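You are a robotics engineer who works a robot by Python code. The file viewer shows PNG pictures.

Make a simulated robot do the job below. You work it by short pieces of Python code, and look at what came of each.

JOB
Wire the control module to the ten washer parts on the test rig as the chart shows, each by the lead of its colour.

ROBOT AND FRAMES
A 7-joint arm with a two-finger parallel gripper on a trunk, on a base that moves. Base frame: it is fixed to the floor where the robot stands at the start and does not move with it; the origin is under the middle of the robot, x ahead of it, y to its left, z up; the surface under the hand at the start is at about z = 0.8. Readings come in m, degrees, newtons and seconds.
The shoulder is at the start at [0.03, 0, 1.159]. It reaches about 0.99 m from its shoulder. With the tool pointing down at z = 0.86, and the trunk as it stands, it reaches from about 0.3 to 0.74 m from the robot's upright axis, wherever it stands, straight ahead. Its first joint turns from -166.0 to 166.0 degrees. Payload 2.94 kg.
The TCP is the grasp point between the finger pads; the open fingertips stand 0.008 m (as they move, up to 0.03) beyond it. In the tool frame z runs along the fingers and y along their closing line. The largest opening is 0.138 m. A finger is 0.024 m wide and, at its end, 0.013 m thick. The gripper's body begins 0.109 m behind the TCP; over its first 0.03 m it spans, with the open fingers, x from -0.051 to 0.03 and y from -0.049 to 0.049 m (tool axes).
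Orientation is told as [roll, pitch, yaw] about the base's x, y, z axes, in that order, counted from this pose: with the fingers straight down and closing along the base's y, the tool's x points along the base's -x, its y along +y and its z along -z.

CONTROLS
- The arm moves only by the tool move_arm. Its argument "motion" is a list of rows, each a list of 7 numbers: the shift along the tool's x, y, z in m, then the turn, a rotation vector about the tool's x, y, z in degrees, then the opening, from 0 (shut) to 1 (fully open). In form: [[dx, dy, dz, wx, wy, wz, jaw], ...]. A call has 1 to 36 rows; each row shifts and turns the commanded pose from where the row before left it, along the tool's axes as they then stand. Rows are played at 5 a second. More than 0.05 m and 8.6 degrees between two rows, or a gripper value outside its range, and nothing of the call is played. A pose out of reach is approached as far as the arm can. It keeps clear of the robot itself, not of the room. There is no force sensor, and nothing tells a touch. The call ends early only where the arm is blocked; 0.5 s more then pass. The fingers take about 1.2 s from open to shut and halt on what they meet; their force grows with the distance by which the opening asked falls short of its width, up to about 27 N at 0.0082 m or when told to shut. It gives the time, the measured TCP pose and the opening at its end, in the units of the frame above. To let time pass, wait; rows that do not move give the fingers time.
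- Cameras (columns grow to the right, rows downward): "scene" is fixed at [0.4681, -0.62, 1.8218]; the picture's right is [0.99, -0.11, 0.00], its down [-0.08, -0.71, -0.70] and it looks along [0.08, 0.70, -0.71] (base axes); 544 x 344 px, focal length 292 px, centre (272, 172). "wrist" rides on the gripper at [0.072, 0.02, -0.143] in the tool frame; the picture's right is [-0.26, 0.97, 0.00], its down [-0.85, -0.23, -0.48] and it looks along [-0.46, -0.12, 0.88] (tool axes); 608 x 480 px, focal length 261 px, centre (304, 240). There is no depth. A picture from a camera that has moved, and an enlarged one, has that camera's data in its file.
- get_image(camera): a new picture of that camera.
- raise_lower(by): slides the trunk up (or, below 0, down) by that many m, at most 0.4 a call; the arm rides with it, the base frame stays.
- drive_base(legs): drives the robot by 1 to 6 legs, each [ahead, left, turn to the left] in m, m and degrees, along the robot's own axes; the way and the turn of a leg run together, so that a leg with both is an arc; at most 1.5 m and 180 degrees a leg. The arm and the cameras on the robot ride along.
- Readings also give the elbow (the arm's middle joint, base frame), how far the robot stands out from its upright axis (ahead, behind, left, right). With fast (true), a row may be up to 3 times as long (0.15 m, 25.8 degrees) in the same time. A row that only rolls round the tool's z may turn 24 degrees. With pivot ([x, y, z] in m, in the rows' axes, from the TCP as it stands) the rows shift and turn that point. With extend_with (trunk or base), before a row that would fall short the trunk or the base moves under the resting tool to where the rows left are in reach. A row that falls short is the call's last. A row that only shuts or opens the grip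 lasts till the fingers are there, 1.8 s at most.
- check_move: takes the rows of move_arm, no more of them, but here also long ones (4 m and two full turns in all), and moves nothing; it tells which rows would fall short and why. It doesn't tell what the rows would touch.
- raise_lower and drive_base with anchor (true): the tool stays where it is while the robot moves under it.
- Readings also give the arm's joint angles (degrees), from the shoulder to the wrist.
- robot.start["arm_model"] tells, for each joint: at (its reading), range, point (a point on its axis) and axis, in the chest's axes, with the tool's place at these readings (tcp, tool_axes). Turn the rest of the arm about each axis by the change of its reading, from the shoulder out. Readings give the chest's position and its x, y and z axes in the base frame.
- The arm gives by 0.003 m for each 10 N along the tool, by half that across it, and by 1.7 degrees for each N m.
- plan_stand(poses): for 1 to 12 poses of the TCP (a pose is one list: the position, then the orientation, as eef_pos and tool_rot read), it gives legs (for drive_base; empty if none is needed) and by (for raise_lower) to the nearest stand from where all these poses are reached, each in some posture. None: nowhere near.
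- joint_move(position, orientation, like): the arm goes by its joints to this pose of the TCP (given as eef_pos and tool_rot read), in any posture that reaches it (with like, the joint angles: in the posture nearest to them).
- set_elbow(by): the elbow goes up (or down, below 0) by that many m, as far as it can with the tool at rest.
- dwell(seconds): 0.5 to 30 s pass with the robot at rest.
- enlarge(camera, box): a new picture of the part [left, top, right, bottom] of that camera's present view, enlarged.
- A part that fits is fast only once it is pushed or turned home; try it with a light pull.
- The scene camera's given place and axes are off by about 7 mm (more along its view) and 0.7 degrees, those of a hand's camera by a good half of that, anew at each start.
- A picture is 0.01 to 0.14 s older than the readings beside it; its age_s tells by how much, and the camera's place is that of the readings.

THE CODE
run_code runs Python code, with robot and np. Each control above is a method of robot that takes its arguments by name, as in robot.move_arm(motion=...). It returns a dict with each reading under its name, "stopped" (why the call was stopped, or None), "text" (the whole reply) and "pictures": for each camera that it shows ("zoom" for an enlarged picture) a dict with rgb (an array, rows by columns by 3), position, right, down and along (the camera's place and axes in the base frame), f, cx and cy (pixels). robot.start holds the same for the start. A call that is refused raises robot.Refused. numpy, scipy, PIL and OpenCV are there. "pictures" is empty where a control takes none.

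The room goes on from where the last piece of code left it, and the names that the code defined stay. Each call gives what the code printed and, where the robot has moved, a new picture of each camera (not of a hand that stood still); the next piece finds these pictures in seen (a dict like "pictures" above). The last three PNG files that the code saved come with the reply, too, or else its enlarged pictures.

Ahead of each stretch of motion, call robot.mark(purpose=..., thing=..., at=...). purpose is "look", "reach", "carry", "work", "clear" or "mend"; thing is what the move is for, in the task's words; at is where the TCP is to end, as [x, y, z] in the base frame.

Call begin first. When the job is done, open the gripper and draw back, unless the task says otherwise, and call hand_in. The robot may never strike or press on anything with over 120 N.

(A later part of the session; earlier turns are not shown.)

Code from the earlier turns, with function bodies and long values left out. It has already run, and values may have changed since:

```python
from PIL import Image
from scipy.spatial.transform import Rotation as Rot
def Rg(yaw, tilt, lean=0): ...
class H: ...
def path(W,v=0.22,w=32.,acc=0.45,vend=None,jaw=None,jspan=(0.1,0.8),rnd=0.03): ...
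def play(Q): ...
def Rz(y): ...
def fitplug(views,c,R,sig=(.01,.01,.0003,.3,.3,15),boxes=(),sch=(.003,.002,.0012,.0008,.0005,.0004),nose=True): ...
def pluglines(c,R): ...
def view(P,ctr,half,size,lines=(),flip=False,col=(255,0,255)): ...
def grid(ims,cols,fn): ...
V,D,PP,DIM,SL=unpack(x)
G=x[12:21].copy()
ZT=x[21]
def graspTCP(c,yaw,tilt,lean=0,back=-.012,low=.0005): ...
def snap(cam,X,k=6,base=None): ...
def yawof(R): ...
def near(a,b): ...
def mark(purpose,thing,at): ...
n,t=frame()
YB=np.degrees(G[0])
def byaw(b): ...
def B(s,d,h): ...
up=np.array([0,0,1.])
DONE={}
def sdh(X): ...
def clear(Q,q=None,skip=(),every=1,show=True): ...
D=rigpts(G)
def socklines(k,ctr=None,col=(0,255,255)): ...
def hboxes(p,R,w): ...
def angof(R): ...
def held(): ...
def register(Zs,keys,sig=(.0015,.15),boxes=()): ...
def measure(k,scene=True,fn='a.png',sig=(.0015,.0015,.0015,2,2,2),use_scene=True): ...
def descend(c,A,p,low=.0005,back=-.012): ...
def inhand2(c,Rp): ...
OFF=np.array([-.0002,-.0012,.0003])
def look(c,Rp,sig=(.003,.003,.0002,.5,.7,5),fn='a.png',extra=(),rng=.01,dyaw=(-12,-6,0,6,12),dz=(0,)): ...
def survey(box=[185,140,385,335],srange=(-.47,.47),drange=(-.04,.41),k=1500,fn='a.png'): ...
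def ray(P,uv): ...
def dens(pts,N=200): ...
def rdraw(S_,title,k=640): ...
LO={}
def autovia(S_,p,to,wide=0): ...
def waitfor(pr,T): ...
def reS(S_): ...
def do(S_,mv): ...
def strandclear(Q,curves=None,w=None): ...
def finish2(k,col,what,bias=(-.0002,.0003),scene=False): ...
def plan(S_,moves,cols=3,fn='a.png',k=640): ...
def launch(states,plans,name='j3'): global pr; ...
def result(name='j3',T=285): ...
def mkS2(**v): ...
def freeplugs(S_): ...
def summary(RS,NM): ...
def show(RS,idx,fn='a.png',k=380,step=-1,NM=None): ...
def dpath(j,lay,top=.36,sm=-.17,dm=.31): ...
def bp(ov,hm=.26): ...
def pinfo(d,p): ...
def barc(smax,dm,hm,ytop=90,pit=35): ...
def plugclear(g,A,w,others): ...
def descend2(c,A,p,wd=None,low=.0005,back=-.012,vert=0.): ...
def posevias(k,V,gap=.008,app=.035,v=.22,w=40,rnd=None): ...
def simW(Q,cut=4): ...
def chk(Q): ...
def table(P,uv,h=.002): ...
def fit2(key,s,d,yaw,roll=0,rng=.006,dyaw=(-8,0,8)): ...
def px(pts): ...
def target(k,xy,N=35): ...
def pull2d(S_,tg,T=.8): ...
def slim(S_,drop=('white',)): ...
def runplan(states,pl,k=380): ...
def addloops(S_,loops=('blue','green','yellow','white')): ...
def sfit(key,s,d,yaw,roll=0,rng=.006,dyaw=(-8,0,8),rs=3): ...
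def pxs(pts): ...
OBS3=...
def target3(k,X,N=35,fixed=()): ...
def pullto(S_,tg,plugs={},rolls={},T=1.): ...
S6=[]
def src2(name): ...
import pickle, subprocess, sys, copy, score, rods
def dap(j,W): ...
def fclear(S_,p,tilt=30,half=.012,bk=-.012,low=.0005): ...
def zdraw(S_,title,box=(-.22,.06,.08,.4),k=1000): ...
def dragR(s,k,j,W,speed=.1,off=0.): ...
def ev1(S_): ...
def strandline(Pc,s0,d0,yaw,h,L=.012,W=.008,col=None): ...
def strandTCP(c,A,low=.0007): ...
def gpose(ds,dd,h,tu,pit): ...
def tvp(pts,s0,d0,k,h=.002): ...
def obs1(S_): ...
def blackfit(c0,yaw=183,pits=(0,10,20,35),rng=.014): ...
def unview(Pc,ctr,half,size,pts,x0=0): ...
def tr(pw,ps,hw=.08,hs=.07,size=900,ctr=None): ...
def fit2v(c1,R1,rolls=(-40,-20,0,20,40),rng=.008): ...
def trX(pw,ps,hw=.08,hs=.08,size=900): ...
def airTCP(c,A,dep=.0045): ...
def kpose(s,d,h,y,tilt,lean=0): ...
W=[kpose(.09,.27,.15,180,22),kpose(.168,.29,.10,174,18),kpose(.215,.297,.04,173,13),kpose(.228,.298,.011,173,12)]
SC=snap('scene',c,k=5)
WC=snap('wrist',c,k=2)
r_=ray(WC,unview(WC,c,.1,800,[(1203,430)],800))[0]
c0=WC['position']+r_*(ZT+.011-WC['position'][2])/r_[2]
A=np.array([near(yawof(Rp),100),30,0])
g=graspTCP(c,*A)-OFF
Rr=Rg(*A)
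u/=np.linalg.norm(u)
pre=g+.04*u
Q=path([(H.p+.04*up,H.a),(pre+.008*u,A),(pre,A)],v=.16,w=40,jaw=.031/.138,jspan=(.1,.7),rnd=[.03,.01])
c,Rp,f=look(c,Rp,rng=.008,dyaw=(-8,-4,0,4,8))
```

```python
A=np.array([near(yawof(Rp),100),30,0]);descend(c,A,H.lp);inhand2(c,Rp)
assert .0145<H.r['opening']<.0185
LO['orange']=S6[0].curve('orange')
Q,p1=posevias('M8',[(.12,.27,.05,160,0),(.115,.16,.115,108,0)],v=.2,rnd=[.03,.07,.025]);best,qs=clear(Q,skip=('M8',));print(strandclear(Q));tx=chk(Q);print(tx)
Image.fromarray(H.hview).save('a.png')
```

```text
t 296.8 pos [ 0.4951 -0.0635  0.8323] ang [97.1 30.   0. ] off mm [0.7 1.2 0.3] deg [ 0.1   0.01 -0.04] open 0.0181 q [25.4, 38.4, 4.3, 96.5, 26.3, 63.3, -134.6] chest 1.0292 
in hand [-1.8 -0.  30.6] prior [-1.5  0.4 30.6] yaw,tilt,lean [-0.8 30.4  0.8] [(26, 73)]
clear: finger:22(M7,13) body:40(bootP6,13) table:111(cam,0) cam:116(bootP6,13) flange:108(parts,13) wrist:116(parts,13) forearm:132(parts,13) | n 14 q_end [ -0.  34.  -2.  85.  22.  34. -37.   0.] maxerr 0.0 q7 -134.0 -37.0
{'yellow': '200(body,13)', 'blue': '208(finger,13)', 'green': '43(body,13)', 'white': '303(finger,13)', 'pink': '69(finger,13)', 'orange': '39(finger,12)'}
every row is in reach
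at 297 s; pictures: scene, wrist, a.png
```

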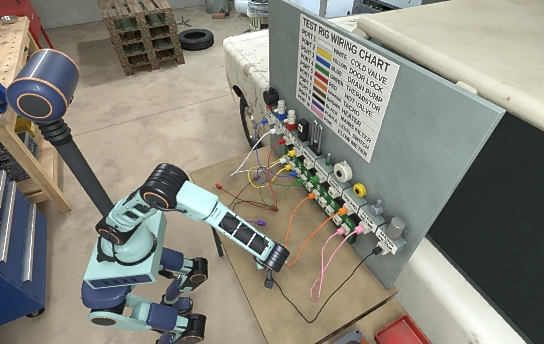

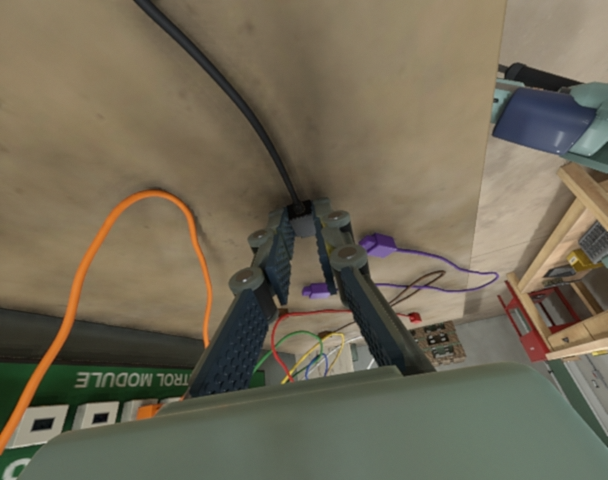

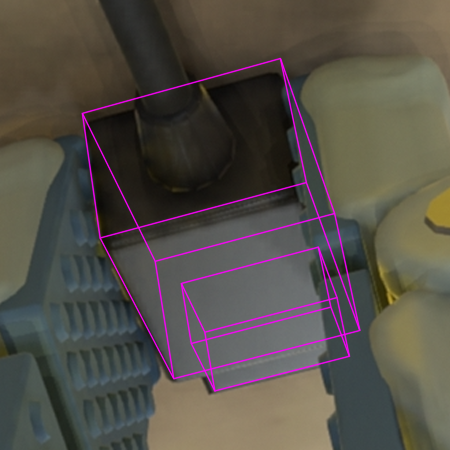

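```python
mark('carry','black lead plug to port 8',p1);play(Q);e=measure('M8',sig=(.0008,)*3+(1,1,1))
```

```text
t 300.1 pos [0.7094 0.0413 0.9315] ang [20.5 30.4  0.8] off mm [0.5 1.3 0.9] deg [ 0.09 -0.22  0.1 ] open 0.0184 q [-6.5, 34.5, -11.0, 85.3, 31.3, 35.6, -43.0] chest 1.0297 
wrist reg [-0.34  0.72 -1.73 -0.04 -0.03 -0.02] {'M5': 24}
scene reg [ 0.02  0.05 -0.07] {'M8': 11, 'P7': 18, 'M9': 18}
nose: right -0.44 up 1.04 gap 6.39 mm; yaw,pitch,roll [-0.3 -0.9  0.4] [(26, 73), (10, 80)] hand [-2.1 -0.1 29.9] moved [-0.3 -0.1 -0.8] [-0.5 29.9  0.4] off [ 1.  -0.   0.1]
at 300 s; pictures: scene, wrist, a.png
```

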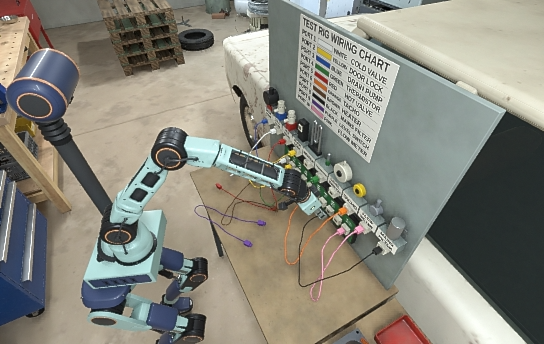

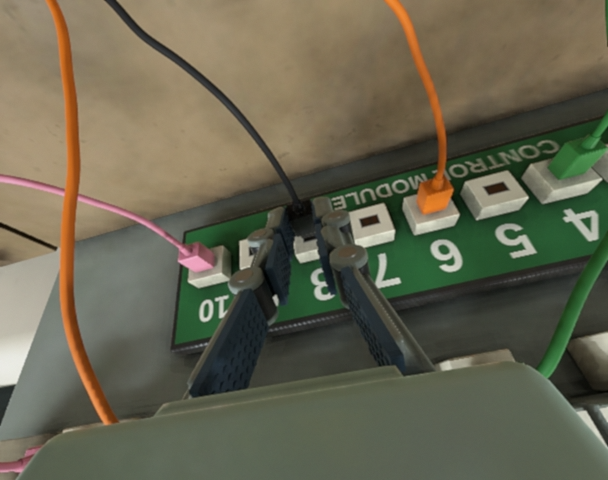

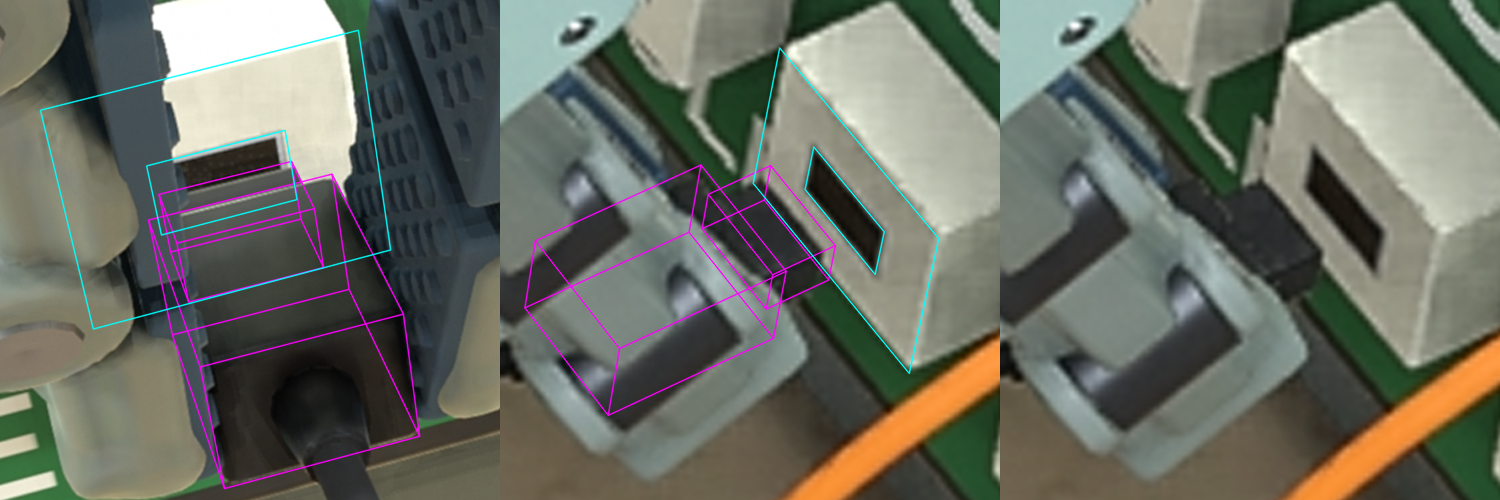

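```python
def measure2(k,keys,sig=(.0006,)*3+(1,1,1),rsig=(.0007,.1),fn='a.png',gam=.6,use_scene=True):
    w=H.r['opening'];c,Rp=held();Z0=snap('wrist',(c+D[k])/2);p,R=Z0['tool'];Zs=[Z0]+[snap('wrist',D[j]) for j in keys]
    c,Rp=p+R@H.hc,R@H.hR;hb=hboxes(p,R,w);pb=[(c,Rp,-DIM[:3]/2,DIM[:3]/2),(c,Rp,np.array([0,-DIM[4]/2,-DIM[5]/2]),np.array([DIM[0]/2+DIM[3],DIM[4]/2,DIM[5]/2]))]
    Zs,x,info=register(Zs,[k]+keys,sig=rsig,boxes=pb);print('wrist reg',x.round(2),info)
    Rr=Rot.from_rotvec(x[3:],degrees=True).as_matrix();p=D[k]+Rr@(p-D[k])+x[:3]*1e-3;R=Rr@R;hb=hboxes(p,R,w)
    Zc,xs,info=register([snap('scene',D[k])],[k]+[j for j in D if j!=k and j not in DONE and np.linalg.norm(D[j]-D[k])<.13],sig=(.001,.01),boxes=hb+pb);print('scene reg',xs[:3].round(2),info)
    V=[dict(P_,rgb=(255*(P_['rgb']/255.)**gam).astype(np.uint8)) for P_ in (Zs[0],Zc[0])]
    c,Rp,inl=fitplug(V if use_scene else V[:1],p+R@H.hc,R@H.hR,sig=sig,boxes=hb,sch=(.0012,.001,.0007,.0005,.0004))
    old=H.hc;H.hc,H.hR=R.T@(c-p),R.T@Rp;H.tool=(p,R);H.plug=(c,Rp)
    tip=c+Rp[:,0]*(DIM[0]/2+DIM[3]);e=tip-D[k];ea=Rot.from_matrix(Rz(np.degrees(G[0])).T@Rp).as_euler('ZYX',degrees=True)
    print('nose: right %.2f up %.2f gap %.2f mm'%(e@t*1e3,e[2]*1e3,-e@n*1e3),ea.round(1),inl,'hand',(H.hc*1e3).round(1),'moved',((H.hc-old)*1e3).round(1),angof(H.hR.T).round(1),'off',((p-H.p)*1e3).round(1))
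    L=pluglines(c,Rp)+socklines(k);m=(c+D[k])/2
    grid([view(V[0],m,.024,600,L,flip=True),view(V[1],m,.025,600,L),view(Zs[1],D[keys[0]],.02,600,socklines(keys[0]),flip=True),view(V[0],m,.024,600,flip=True),view(V[1],m,.025,600),view(Zs[-1],D[keys[-1]],.02,600,socklines(keys[-1]),flip=True)],3,fn);return e,ea
e=measure2('M8',['M7','M5'])
```

```text
wrist reg [-0.78 -0.25 -0.93 -0.08 -0.04  0.08] {'M8': 5, 'M7': 24, 'M5': 24}
scene reg [ 0.01  0.05 -0.06] {'M8': 10, 'P7': 18, 'M9': 18}
nose: right 0.41 up 2.01 gap 7.33 mm [-0.5 -1.   0.5] [(23, 73), (14, 80)] hand [-2.  -0.1 29.6] moved [ 0.1 -0.  -0.2] [-0.2 29.9  0.3] off [ 0.6 -1.   0.9]
at 300 s; pictures: a.png
```

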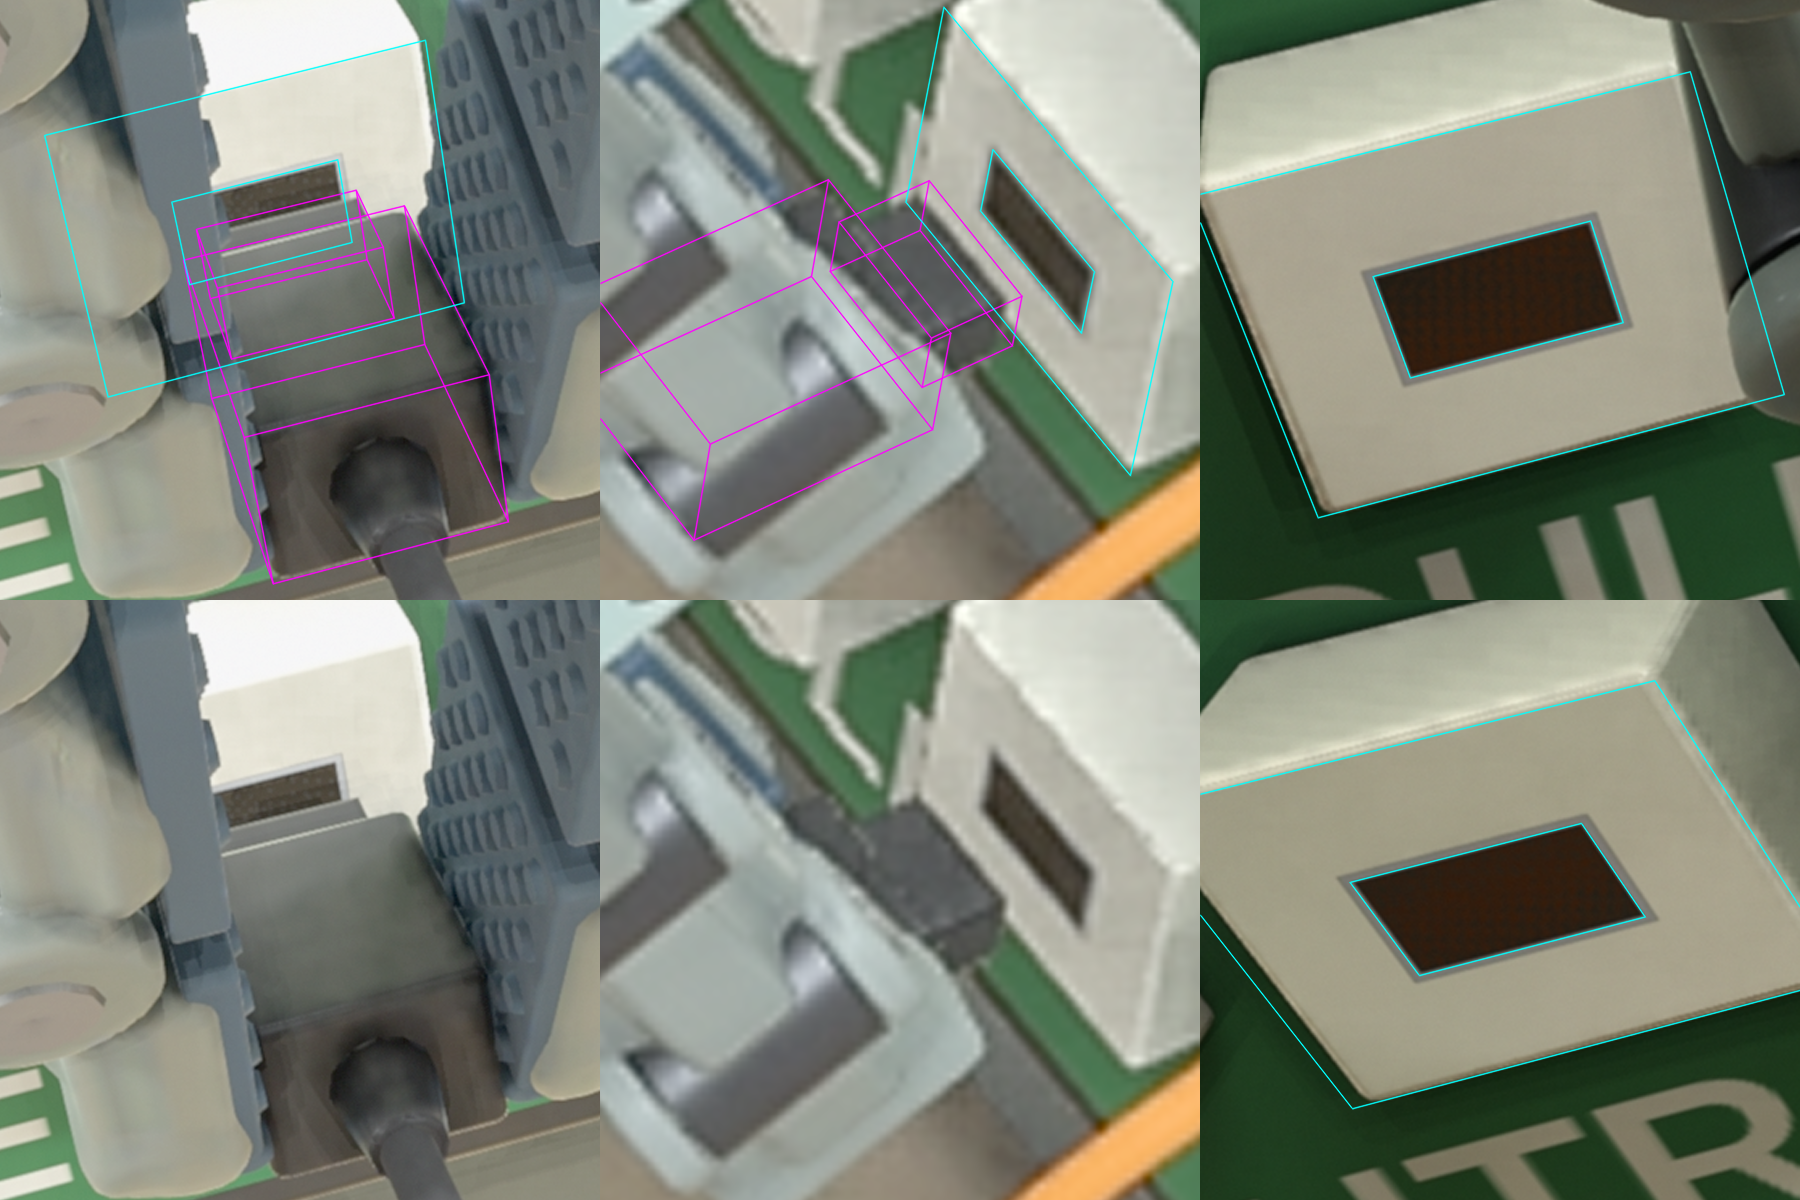

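```python
def tri2(P1,u1,P2,u2):
    d1,d2=ray(P1,u1)[0],ray(P2,u2)[0];tt=np.linalg.lstsq(np.c_[d1,-d2],P2['position']-P1['position'],rcond=None)[0];a,b=P1['position']+tt[0]*d1,P2['position']+tt[1]*d2;return (a+b)/2,np.linalg.norm(a-b)
k='M8';c_,Rp_=H.plug;m=(c_+D[k])/2
Z0=snap('wrist',m);Zc=snap('scene',D[k]);tipc=D[k]-.004*n+.006*t+.003*up
V=[dict(P_,rgb=(255*(P_['rgb']/255.)**.6).astype(np.uint8)) for P_ in (Z0,Zc)]
grid([view(V[0],tipc,.009,900,flip=True),view(V[1],tipc-.005*t,.014,900)],2,'a.png');print(SL,DIM)
```

```text
[0.0072 0.0042] [0.0237 0.0178 0.0135 0.009  0.0134 0.0069]
at 300 s; pictures: a.png
```

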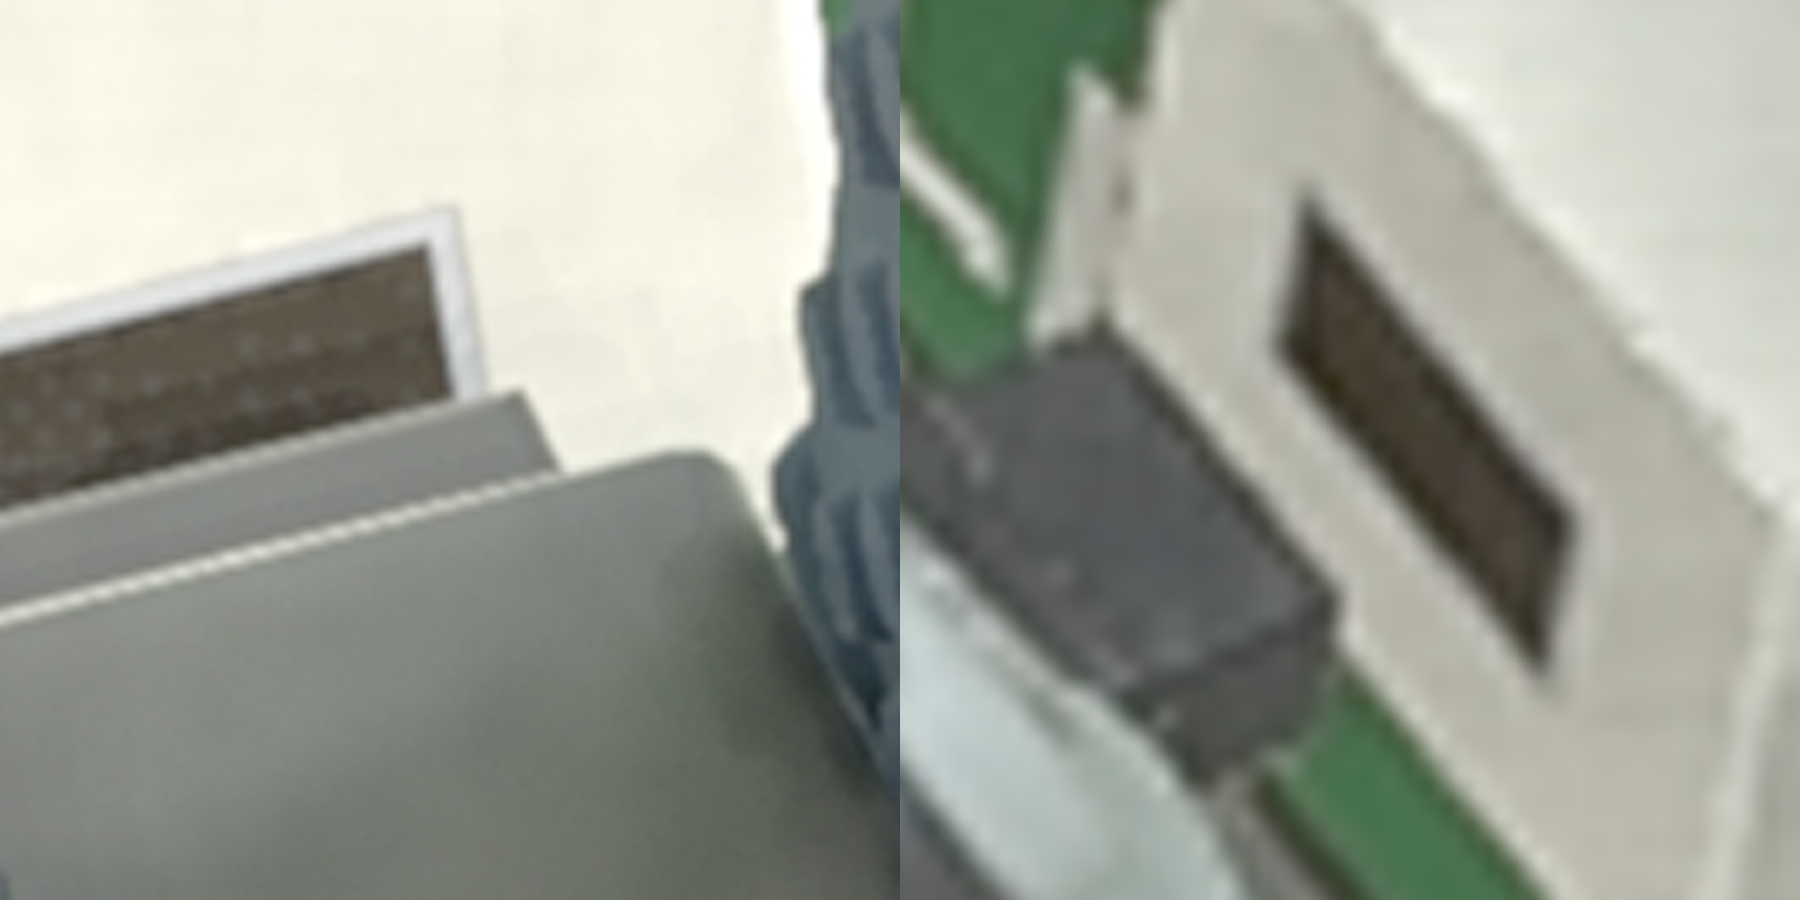

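```python
uw=lambda p:unview(Z0,tipc,.009,900,[(899-p[0],899-p[1])]);us=lambda p:unview(Zc,tipc-.005*t,.014,900,[p],900)
Xs,e1=tri2(Z0,uw((428,240)),Zc,us((1578,512)));Xn,e2=tri2(Z0,uw((523,388)),Zc,us((1342,602)))
print(((Xs-D[k])@np.array([t,up,-n]).T*1e3).round(2),e1*1e3,((Xn-D[k])@np.array([t,up,-n]).T*1e3).round(2),e2*1e3)
dd=(Xn-t*DIM[4]/2-up*DIM[5]/2)-(Xs-t*SL[0]-up*SL[1]);print('nose right, up, gap',(np.array([dd@t,dd@up,-dd@n])*1e3).round(2))
```

```text
[7.17 5.16 0.07] 0.7531222145469224 [7.25 6.67 9.19] 1.1421381144691047
nose right, up, gap [0.58 2.25 9.12]
at 300 s; pictures: none, as the robot has not moved
```

```python
w=H.r['opening'];p,R=Z0['tool'];c0,Rp0=H.plug;hb=hboxes(p,R,w)
pb=[(c0,Rp0,-DIM[:3]/2,DIM[:3]/2),(c0,Rp0,np.array([0,-DIM[4]/2,-DIM[5]/2]),np.array([DIM[0]/2+DIM[3],DIM[4]/2,DIM[5]/2]))]
Zs,x,info=register([Z0]+[snap('wrist',D[j]) for j in ('M7','M5')],['M8','M7','M5'],sig=(.001,.1),boxes=pb);print(x.round(2),info)
Rr=Rot.from_rotvec(x[3:],degrees=True).as_matrix();p=D[k]+Rr@(p-D[k])+x[:3]*1e-3;R=Rr@R;hb=hboxes(p,R,w)
Zc_,xs,info=register([Zc],['M8','P7','M9'],sig=(.001,.01),boxes=hb+pb);V=[dict(P_,rgb=(255*(P_['rgb']/255.)**.6).astype(np.uint8)) for P_ in (Zs[0],Zc_[0])]
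res=[]
for dn in (-.002,-.001,0):
    for du in (-.002,-.001,0,.001):
        res.append(fitplug(V,c0+dn*n+du*up,Rp0,sig=(.001,)*3+(1,1.5,1),boxes=hb,sch=(.001,.0007,.0005,.0004)))
res.sort(key=lambda r:-r[2][0][0]-r[2][1][0])
for c1,R1,inl in res[:7]:
    e=c1+R1[:,0]*(DIM[0]/2+DIM[3])-D[k];print((np.array([e@t,e[2],-e@n])*1e3).round(2),Rot.from_matrix(Rz(YB).T@R1).as_euler('ZYX',degrees=True).round(1),(R.T@(c1-p)*1e3).round(1),inl)
c1,R1,inl=res[0];L=pluglines(c1,R1)+socklines(k)
grid([view(V[0],c1+.006*n,.019,900,L,flip=True),view(V[1],tipc-.008*t-.005*n,.018,900,L)],2,'a.png')
```

```text
[-0.86 -0.32 -0.89 -0.09 -0.04  0.07] {'M8': 6, 'M7': 24, 'M5': 24}
[0.42 2.07 7.77] [-0.6 -0.8  0.4] [-1.8 -0.  29.4] [(28, 73), (18, 80)]
[0.71 2.56 7.95] [-1.2 -1.3  0.5] [-1.8 -0.1 29. ] [(26, 73), (19, 80)]
[0.09 0.47 7.75] [-0.  -1.7  0.1] [-0.8  0.  31.1] [(27, 74), (17, 80)]
[0.71 2.74 8.13] [-1.3 -1.3  0.5] [-1.7 -0.1 28.8] [(26, 73), (18, 80)]
[0.1  0.35 7.57] [-0.  -1.8  0.1] [-0.9  0.  31.3] [(27, 74), (17, 80)]
[0.72 2.37 7.68] [-1.2 -1.3  0.5] [-1.9 -0.2 29.3] [(26, 73), (18, 80)]
[0.25 2.54 7.78] [-0.4 -0.1  0. ] [-2.1  0.  28.8] [(29, 73), (14, 80)]
at 300 s; pictures: a.png
```

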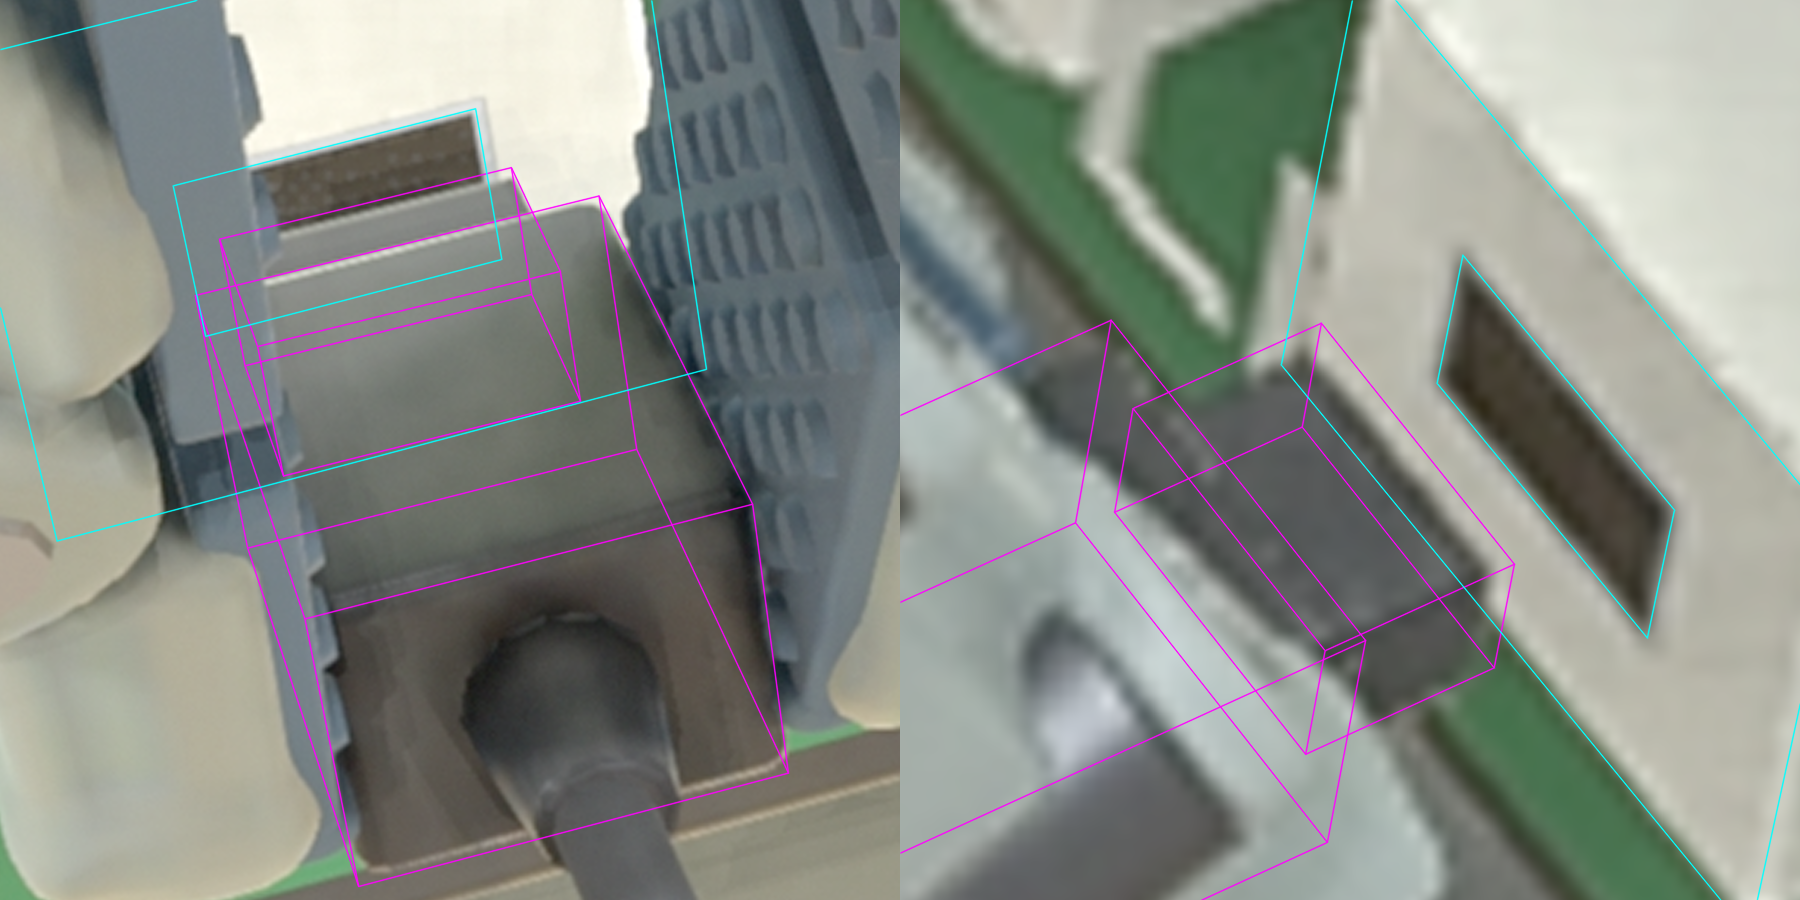

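```python
Rp=Rz(YB)@Rot.from_euler('ZYX',[-.4,-.5,.3],degrees=True).as_matrix();c=D[k]+.0003*t+.0014*up-.0082*n-Rp[:,0]*(DIM[0]/2+DIM[3])
H.tool=(p,R);H.plug=(c,Rp);H.hc,H.hR=R.T@(c-p),R.T@Rp;print(H.hc*1e3)
finish2('M8','black','black lead plug into port 8',bias=(-.0001,.0003))
```

```text
[-1.1224 -0.0304 29.6584]
t 301.7 pos [0.7222 0.0466 0.9306] ang [20.7 30.   0.6] off mm [-2.   0.  -0.7] deg [-0.13  0.5  -0.08] open 0.0182 q [-7.7, 36.8, -12.2, 81.2, 29.8, 38.2, -40.5] chest 1.0297 
wrist reg [-1.06  0.05 -0.59  0.01 -0.02  0.03] {'M7': 21, 'M5': 24}
nose: right -0.01 up -0.39 gap -3.03 mm; yaw,pitch,roll [-0.4  1.2  0.1] [(22, 73)] hand [-1.8 -0.1 29.4] moved [-0.7 -0.1 -0.3] [-0.2 30.7  0.5] off [-1.9 -1.9  0.4]
  lag 2.5
t 303.4 pos [0.7244 0.0474 0.9306] ang [20.7 30.   0.6] off mm [ 1.5 -0.8 -0.7] deg [ 0.04  0.04 -0.18] open 0.0182 q [-7.5, 37.3, -11.8, 80.6, 29.9, 37.8, -40.5] chest 1.0297 
wrist reg [ 0.58 -0.95  0.12 -0.02 -0.04  0.03] {'M7': 19, 'M5': 24}
scene reg [-0.02  0.02 -0.03] {'P7': 18, 'M9': 18}
nose: right 0.34 up -0.14 gap -9.61 mm; yaw,pitch,roll [-0.7  1.2  0.1] [(20, 73)] hand [-2.3 -0.2 29.1] moved [-0.5 -0.1 -0.2] [ 0.1 31.1  0.5] off [ 1.6 -0.7  0. ]
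  pull lag -1.2
at 303 s; pictures: scene, wrist, a.png
```

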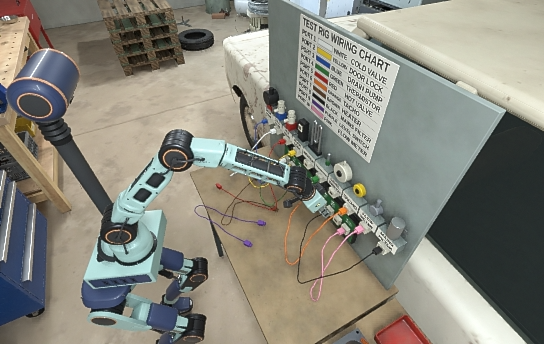

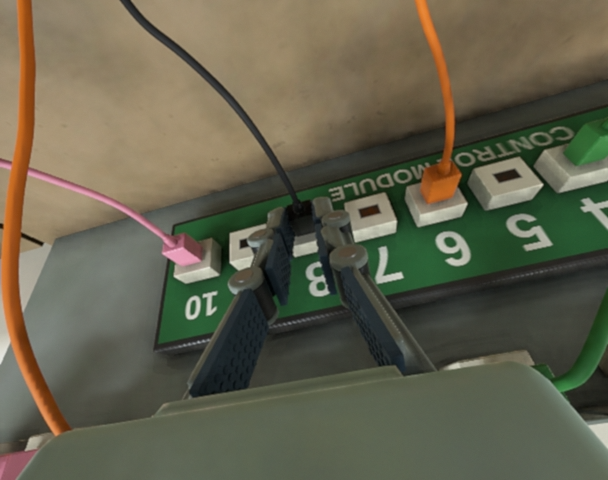

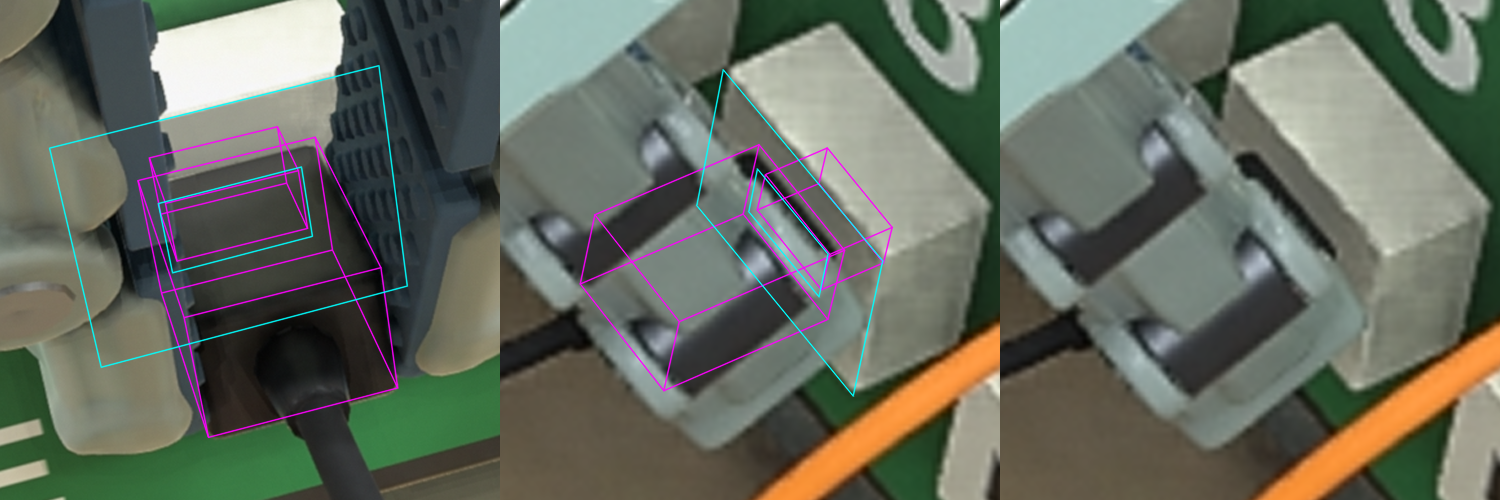

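```python
im=survey(box=[170,140,385,335],srange=(-.47,.47),drange=(-.02,.5),k=1900)
ims=[sfit('red1',-.295,.308,198,roll=-90),sfit('brown1',-.263,.125,105),sfit('brown2',-.055,.142,30),sfit('purple1',.0435,.316,33),sfit('purple2',-.018,.227,55)]
grid(ims,5,'b.png');print(OBS3)
```

```text
red1 [-0.292   0.3089  0.0089] [-158.7   -0.1  -90.1] [(71, 75)]
brown1 [-0.2598  0.1207  0.0067] [111.9  -1.1   0. ] [(36, 76)]
brown2 [-0.0602  0.1428  0.0067] [32.2 -0.6  0.3] [(85, 99)]
purple1 [0.0435 0.3163 0.0067] [32.4  0.   1. ] [(88, 100)]
purple2 [-0.0179  0.2271  0.0067] [51.8  0.9  1.5] [(99, 99)]
{'red': array([[-0.2265, -0.2781,  0.008 ],
       [-0.2038, -0.2695,  0.004 ],
       [-0.1785, -0.2609,  0.002 ],
       [-0.1573, -0.2563,  0.002 ],
       [-0.1346, -0.251 ,  0.004 ],
       [-0.1048, -0.2402,  0.008 ],
       [-0.0752, -0.2298,  0.012 ],
       [-0.0516, -0.2183,  0.013 ],
       [-0.0363, -0.2039,  0.016 ],
       [-0.0227, -0.1841,  0.025 ],
       [-0.0072, -0.163 ,  0.04  ],
       [-0.0011, -0.149 ,  0.052 ],
       [-0.0067, -0.1376,  0.068 ],
       [-0.0199, -0.132 ,  0.08  ],
       [-0.0355, -0.132 ,  0.088 ],
       [-0.0569, -0.1329,  0.097 ],
       [-0.0815, -0.1299,  0.11  ],
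       [-0.1059, -0.1284,  0.122 ],
       [-0.12  , -0.1249,  0.145 ],
       [-0.1286, -0.1191,  0.172 ],
       [-0.139 , -0.1163,  0.195 ],
       [-0.205 , -0.06  ,  0.218 ],
       [-0.21  , -0.041 ,  0.2245]]), 'brown': array([[-0.2462, -0.1388,  0.006 ],
       [-0.2247, -0.1612,  0.002 ],
       [-0.2016, -0.1881,  0.002 ],
       [-0.1843, -0.2074,  0.002 ],
       [-0.1673, -0.2368,  0.004 ],
       [-0.1542, -0.2584,  0.006 ],
       [-0.1481, -0.2791,  0.004 ],
       [-0.14  , -0.3113,  0.002 ],
       [-0.1265, -0.3421,  0.002 ],
       [-0.1188, -0.3652,  0.002 ],
       [-0.1092, -0.3783,  0.002 ],
       [-0.0938, -0.3806,  0.002 ],
       [-0.0803, -0.3737,  0.002 ],
       [-0.0761, -0.3575,  0.002 ],
       [-0.077 , -0.3309,  0.004 ],
       [-0.079 , -0.3064,  0.006 ],
       [-0.0816, -0.281 ,  0.004 ],
       [-0.0789, -0.2464,  0.004 ],
       [-0.0791, -0.228 ,  0.007 ],
       [-0.0763, -0.2142,  0.012 ],
       [-0.0706, -0.194 ,  0.012 ],
       [-0.055 , -0.169 ,  0.008 ],
       [-0.0321, -0.1449,  0.005 ],
       [-0.0066, -0.125 ,  0.006 ]]), 'purple': array([[ 0.0254, -0.3258,  0.003 ],
       [ 0.0031, -0.3404,  0.003 ],
       [-0.0238, -0.3562,  0.003 ],
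       [-0.0469, -0.37  ,  0.003 ],
       [-0.0738, -0.3808,  0.003 ],
       [-0.0969, -0.3877,  0.003 ],
       [-0.12  , -0.4023,  0.003 ],
       [-0.1392, -0.4146,  0.003 ],
       [-0.1585, -0.425 ,  0.003 ],
       [-0.1758, -0.4404,  0.003 ],
       [-0.2008, -0.4485,  0.003 ],
       [-0.22  , -0.4462,  0.003 ],
       [-0.2308, -0.4338,  0.003 ],
       [-0.2285, -0.4154,  0.003 ],
       [-0.2123, -0.4008,  0.003 ],
       [-0.1931, -0.3838,  0.003 ],
       [-0.1719, -0.3692,  0.003 ],
       [-0.1392, -0.3546,  0.003 ],
       [-0.1238, -0.3435,  0.003 ],
       [-0.1008, -0.3192,  0.003 ],
       [-0.0808, -0.3058,  0.003 ],
       [-0.0585, -0.2827,  0.003 ],
       [-0.0431, -0.2596,  0.003 ],
       [-0.0315, -0.2415,  0.003 ]])}
at 303 s; pictures: a.png, b.png
```

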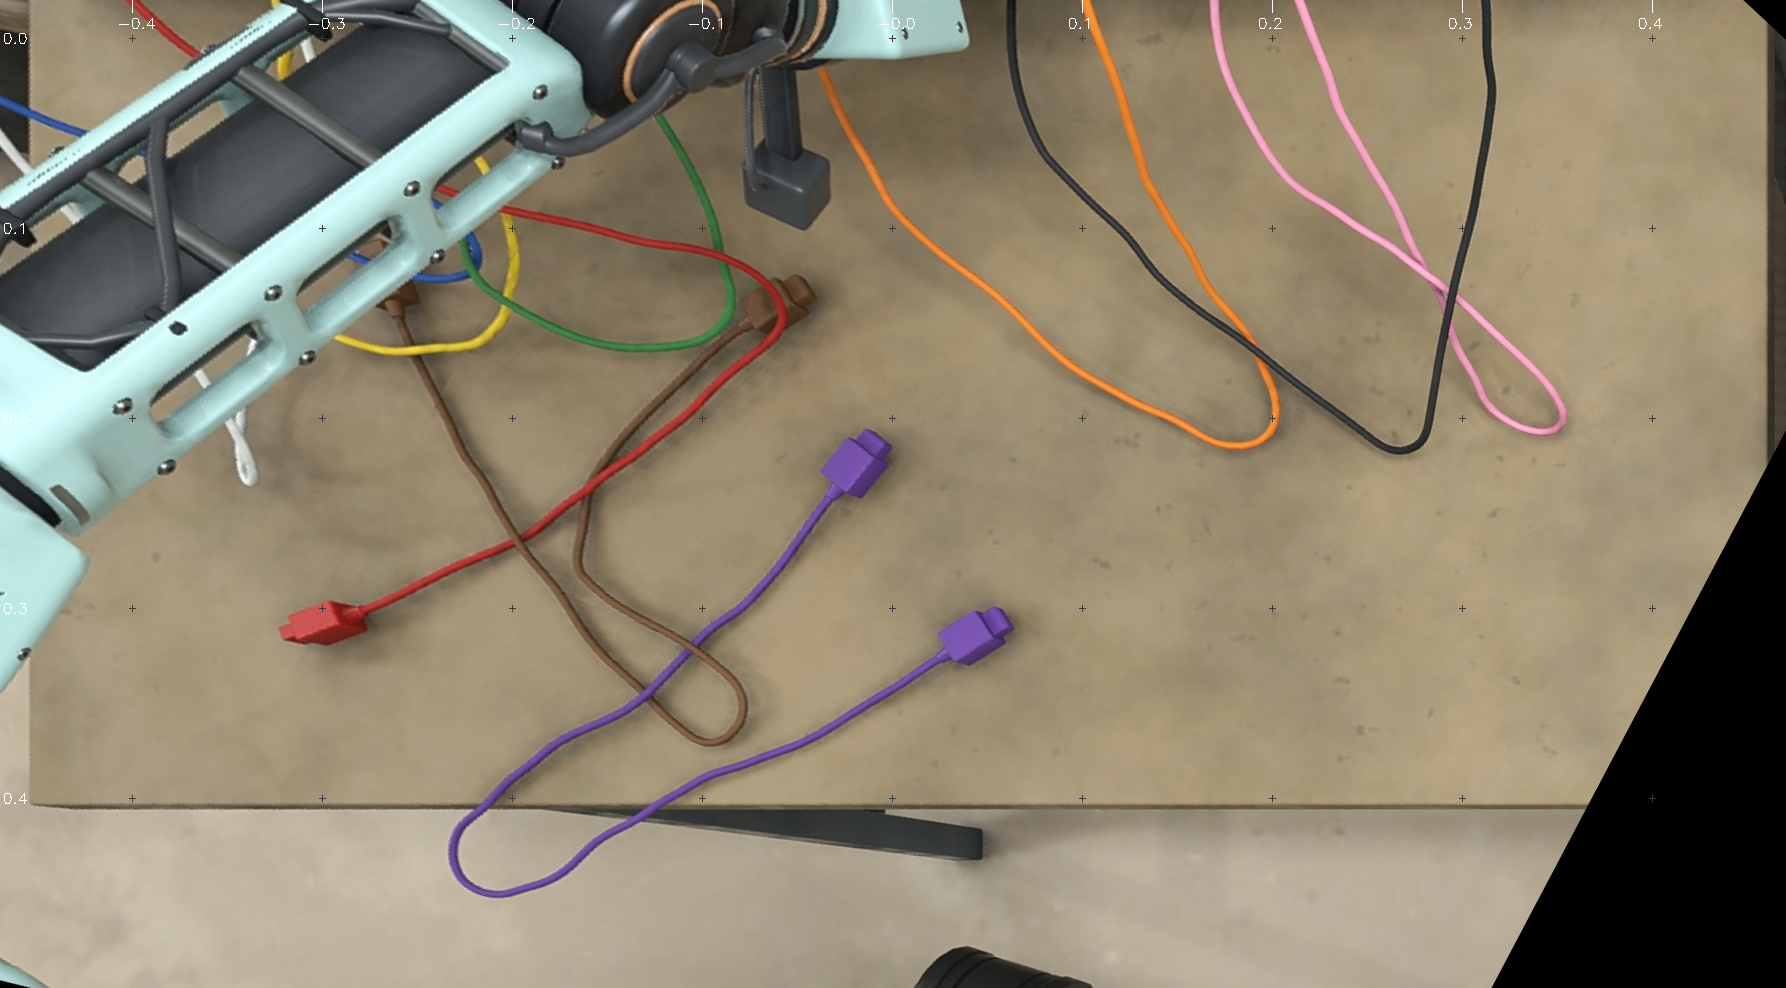

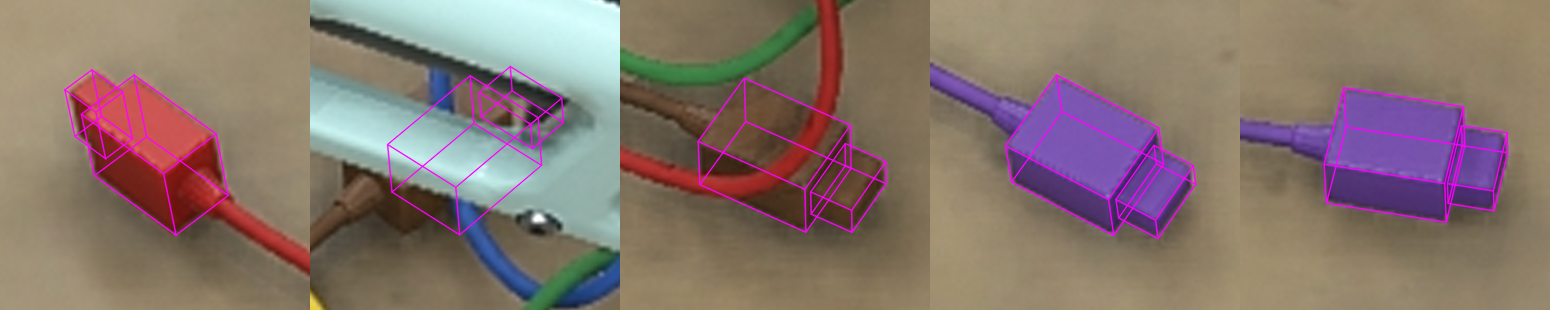

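```python
txt=open('rods.py').read()
if 'ty=None' not in txt:
    txt=txt.replace("    drive=None;gm=None\n","    drive=None;gm=None;ty=None\n").replace("[:,None];tau=ax*s.kb\n","""[:,None];tau=ax*s.kb
        if s.ty is not None and s.t%8==0:
            an=np.sqrt(dot(ax,ax));i=np.nonzero((an>s.ty)&(s.kb[:,0]>0)&(s.kb[:,0]<s.k0*1.6))[0]
            if len(i): s.Qb[i]=R[i].transpose(0,2,1)@Rot.from_rotvec(ax[i]*((1-s.ty/an[i])*.3)[:,None]).as_matrix()@R[i]@s.Qb[i]
""");open('rods.py','w').write(txt)
exec(open('rods.py').read(),rods.__dict__)
CAM=sdh(H.S['position'][None])[0]
def tv3(pts,s0=-.47,d0=-.02,k=1900):
    "top-view pixels with heights -> model coordinates"
    P=np.array(pts,float);X=np.c_[s0+P[:,0]/k,d0+P[:,1]/k,np.full(len(P),.003)];X=X+(CAM-X)*((P[:,2]-.003)/(CAM[2]-.003))[:,None];return X*[1,-1,1]
z=.002
O4=dict(brown=tv3([(402,322,.006),(420,368,z),(445,420,z),(465,462,z),(490,492,.003),(505,525,.005),(522,548,.0062),(560,592,.003),(585,635,z),(615,668,z),(650,700,z),(680,732,z),(708,743,z),(733,733,.003),(744,705,.005),(733,678,.007),(700,650,.009),(660,628,.005),(615,605,z),(585,580,z),(578,555,z),(588,510,z),(598,475,z),(625,440,z),(670,392,z),(715,345,.004),(742,328,.006)]),
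 red=np.vstack([tv3([(368,611,.008),(420,587,.003),(470,562,z),(520,542,z),(550,515,.004),(590,488,.0062),(640,450,.006),(690,410,.007),(720,378,.012),(755,355,.02),(778,333,.03),(781,305,.042),(760,275,.057),(720,253,.074),(640,238,.098),(560,217,.12),(500,207,.138),(445,188,.155)]),np.array([[-.135,.112,.178],[-.18,.085,.205],[-.205,.06,.219],[-.21,.041,.2245]])*[1,-1,1]]),
 purple=OBS3['purple'].copy())
O4['purple'][:,2]=z;O4['purple'][[0,-1],2]=.006;O4['purple'][17:21,2]=[.005,.0062,.005,.004]
LO['black']=np.vstack([[[.12,-.031,.1045]],tv3([(1012,50,.1),(1018,100,.092),(1045,155,.078),(1085,195,.066),(1125,232,.055),(1160,278,.043),(1210,322,.031),(1258,350,.022),(1320,400,.01),(1380,445,.003),(1405,452,.003),(1425,435,.008),(1440,350,.04),(1465,250,.08),(1490,100,.135),(1487,0,.175)]),[[.378,-.065,.212],[.378,-.041,.2245]]])
Ln=lambda P:np.linalg.norm(np.diff(P,axis=0),axis=1).sum()
print({k:round(Ln(v),3) for k,v in {**O4,**LO}.items()},{k:round(Ln(v),3) for k,v in OBS3.items()})
def build(O,fixed,loops,Lg,mu,muc,mplug,ty,side=(),seed=0):
    C={k:dens(v,120) for k,v in {**O,**{k:LO[k] for k in loops}}.items()};S_=rods.Sim(C,Lg=Lg,mu=mu,muc=muc,mplug=mplug,seed=seed,boot=.0025);S_.gm=S_.m.copy();S_.ty=np.radians(ty) if ty else None
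    for p in list(fixed)+[k+e for k in loops for e in '12']: S_.w[S_.idx(p)]=0;S_.free[S_.edg(p)]=0
    for k in loops: S_.gm[S_.keys.index(k)*S_.n+np.arange(S_.n)]=0
    for k in O:
        if any(p[:-1]==k for p in fixed): I=S_.keys.index(k)*S_.n+np.arange(S_.n);S_.gm[I]*=np.where(S_.x[I,2]>.02,.35,1)
    for p,ro in side:
        e=rods.unit(np.diff(S_.x,axis=0));E=S_.edg(p);S_.u[E]=S_.u[E]@Rot.from_rotvec(S_.pose(p)[1][:,0]*np.radians(ro)).as_matrix().T;R=S_.frames(e);S_.Qb=R[:-1].transpose(0,2,1)@R[1:]
    S_.run(.5);return S_
VAR=[(.115,.6,.5,.012,14),(.11,.8,.8,.008,9),(.12,.5,.4,.012,22),(.10,.9,.9,.012,14)]
S8=[build(O4,['red2'],['green','yellow','blue','white','orange','black'],*v,side=[('red1',-90)],seed=i) for i,v in enumerate(VAR)]
for S_ in S8: print([score.cross(S_,a,b) for a,b in (('brown','purple'),('brown','red'))],[pinfo(S_,p) for p in ('red1','brown1','brown2','purple1','purple2')])
grid([rdraw(S_,str(i),k=600) for i,S_ in enumerate(S8)],2,'a.png')
```

```text
{'brown': np.float64(0.59), 'red': np.float64(0.601), 'purple': np.float64(0.581), 'yellow': np.float64(0.576), 'blue': np.float64(0.616), 'green': np.float64(0.591), 'white': np.float64(0.569), 'pink': np.float64(0.522), 'orange': np.float64(0.589), 'black': np.float64(0.6)} {'red': np.float64(0.61), 'brown': np.float64(0.591), 'purple': np.float64(0.58)}
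['-+', '+-'] [(-29, 31, -149, -90), (-26, 13, 103, 0), (-6, 14, 27, 0), (4, 32, 34, 0), (-2, 23, 54, 0)]
['-+', '+-'] [(-29, 31, -149, -90), (-26, 13, 103, 0), (-6, 14, 28, 0), (4, 31, 29, 1), (-2, 23, 56, 1)]
['-+', '+-'] [(-29, 31, -149, -90), (-26, 13, 103, 0), (-6, 14, 29, 0), (4, 31, 32, -1), (-2, 22, 57, -1)]
['-+', '+-'] [(-29, 31, -149, -90), (-26, 13, 101, 0), (-6, 14, 28, 0), (4, 32, 30, 87), (-2, 23, 57, 1)]
at 303 s; pictures: a.png
```

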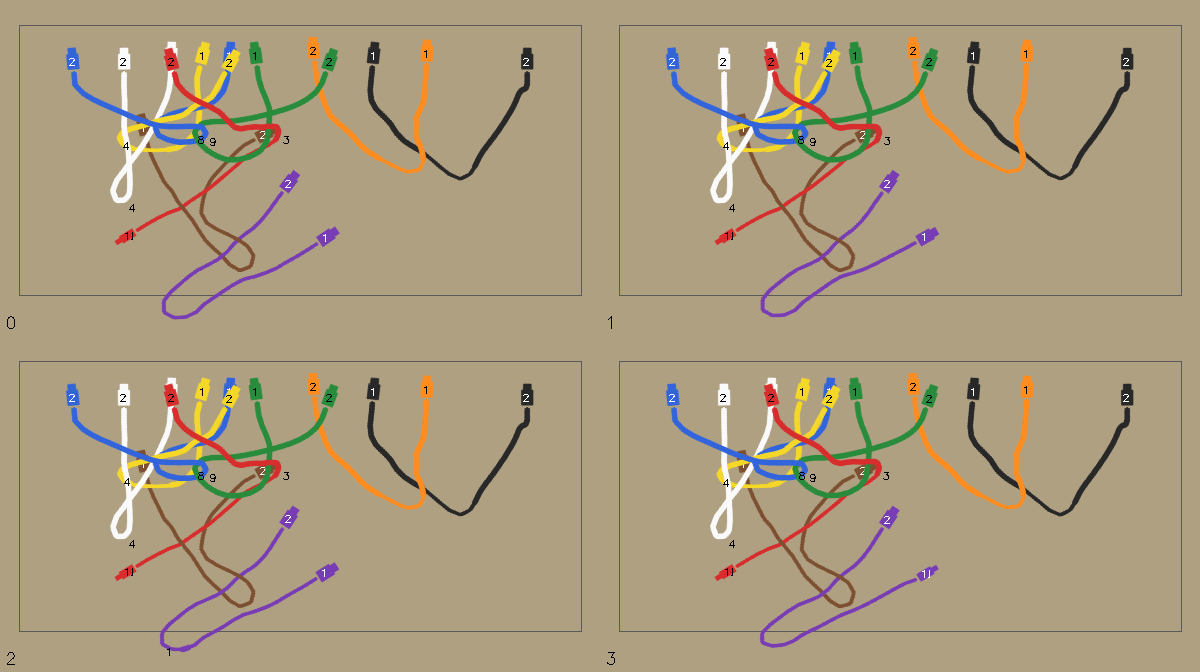

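```python
VAR[3]=(.115,.9,.9,.012,14);S8[3]=build(O4,['red2'],['green','yellow','blue','white','orange','black'],*VAR[3],side=[('red1',-90)],seed=3);print(pinfo(S8[3],'purple1'))
a_=lambda *m:('act',)+m
plans=[[a_('dapex',(.38,))],[a_('purple1','M')],[a_('purple1','M'),a_('dapex',(.38,))],[a_('purple2','M'),a_('purple1','P')],[a_('purple2','M','wide'),a_('purple1','P','wide')],[a_('red1','M','wide')]]
NM=['dapex','p1M','p1M dapex','p2M p1P','wide','red1M']
launch(S8,plans);RS=result();
for nm,r in zip(NM,RS):
    Sx=[reS(v[-1][2]) for v in r];print(nm,np.mean([[m[0] for m in v] for v in r],0).round(1),'T %.1f'%max(m[1] for v in r for m in v),[[score.cross(S_,a,b) for a,b in (('brown','purple'),('brown','red'))] for S_ in Sx])
show(RS,range(len(plans)),k=470,NM=NM)
```

```text
(4, 32, 29, 1)

dapex [0.] T 0.3 [['', ''], ['', ''], ['', ''], ['', '']]
p1M [0.2] T 0.1 [['-+', '+-'], ['-+', '+-'], ['-+', '+-'], ['-+', '+-']]
p1M dapex [0.2 0. ] T 0.3 [['', ''], ['', ''], ['', ''], ['', '']]
p2M p1P [0.2 0. ] T 0.2 [['-+', '+-'], ['-+', '+-'], ['-+', '+-'], ['-+', '+-']]
wide [0.2 0.8] T 0.3 [['+-', '+--'], ['+-', '+--'], ['-+', '+--'], ['+-', '+--']]
red1M [3.6] T 0.3 [['++-+', '-+--'], ['++-+', '-+--'], ['-+', '-+'], ['++-+', '+--']]
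at 303 s; pictures: a.png
```

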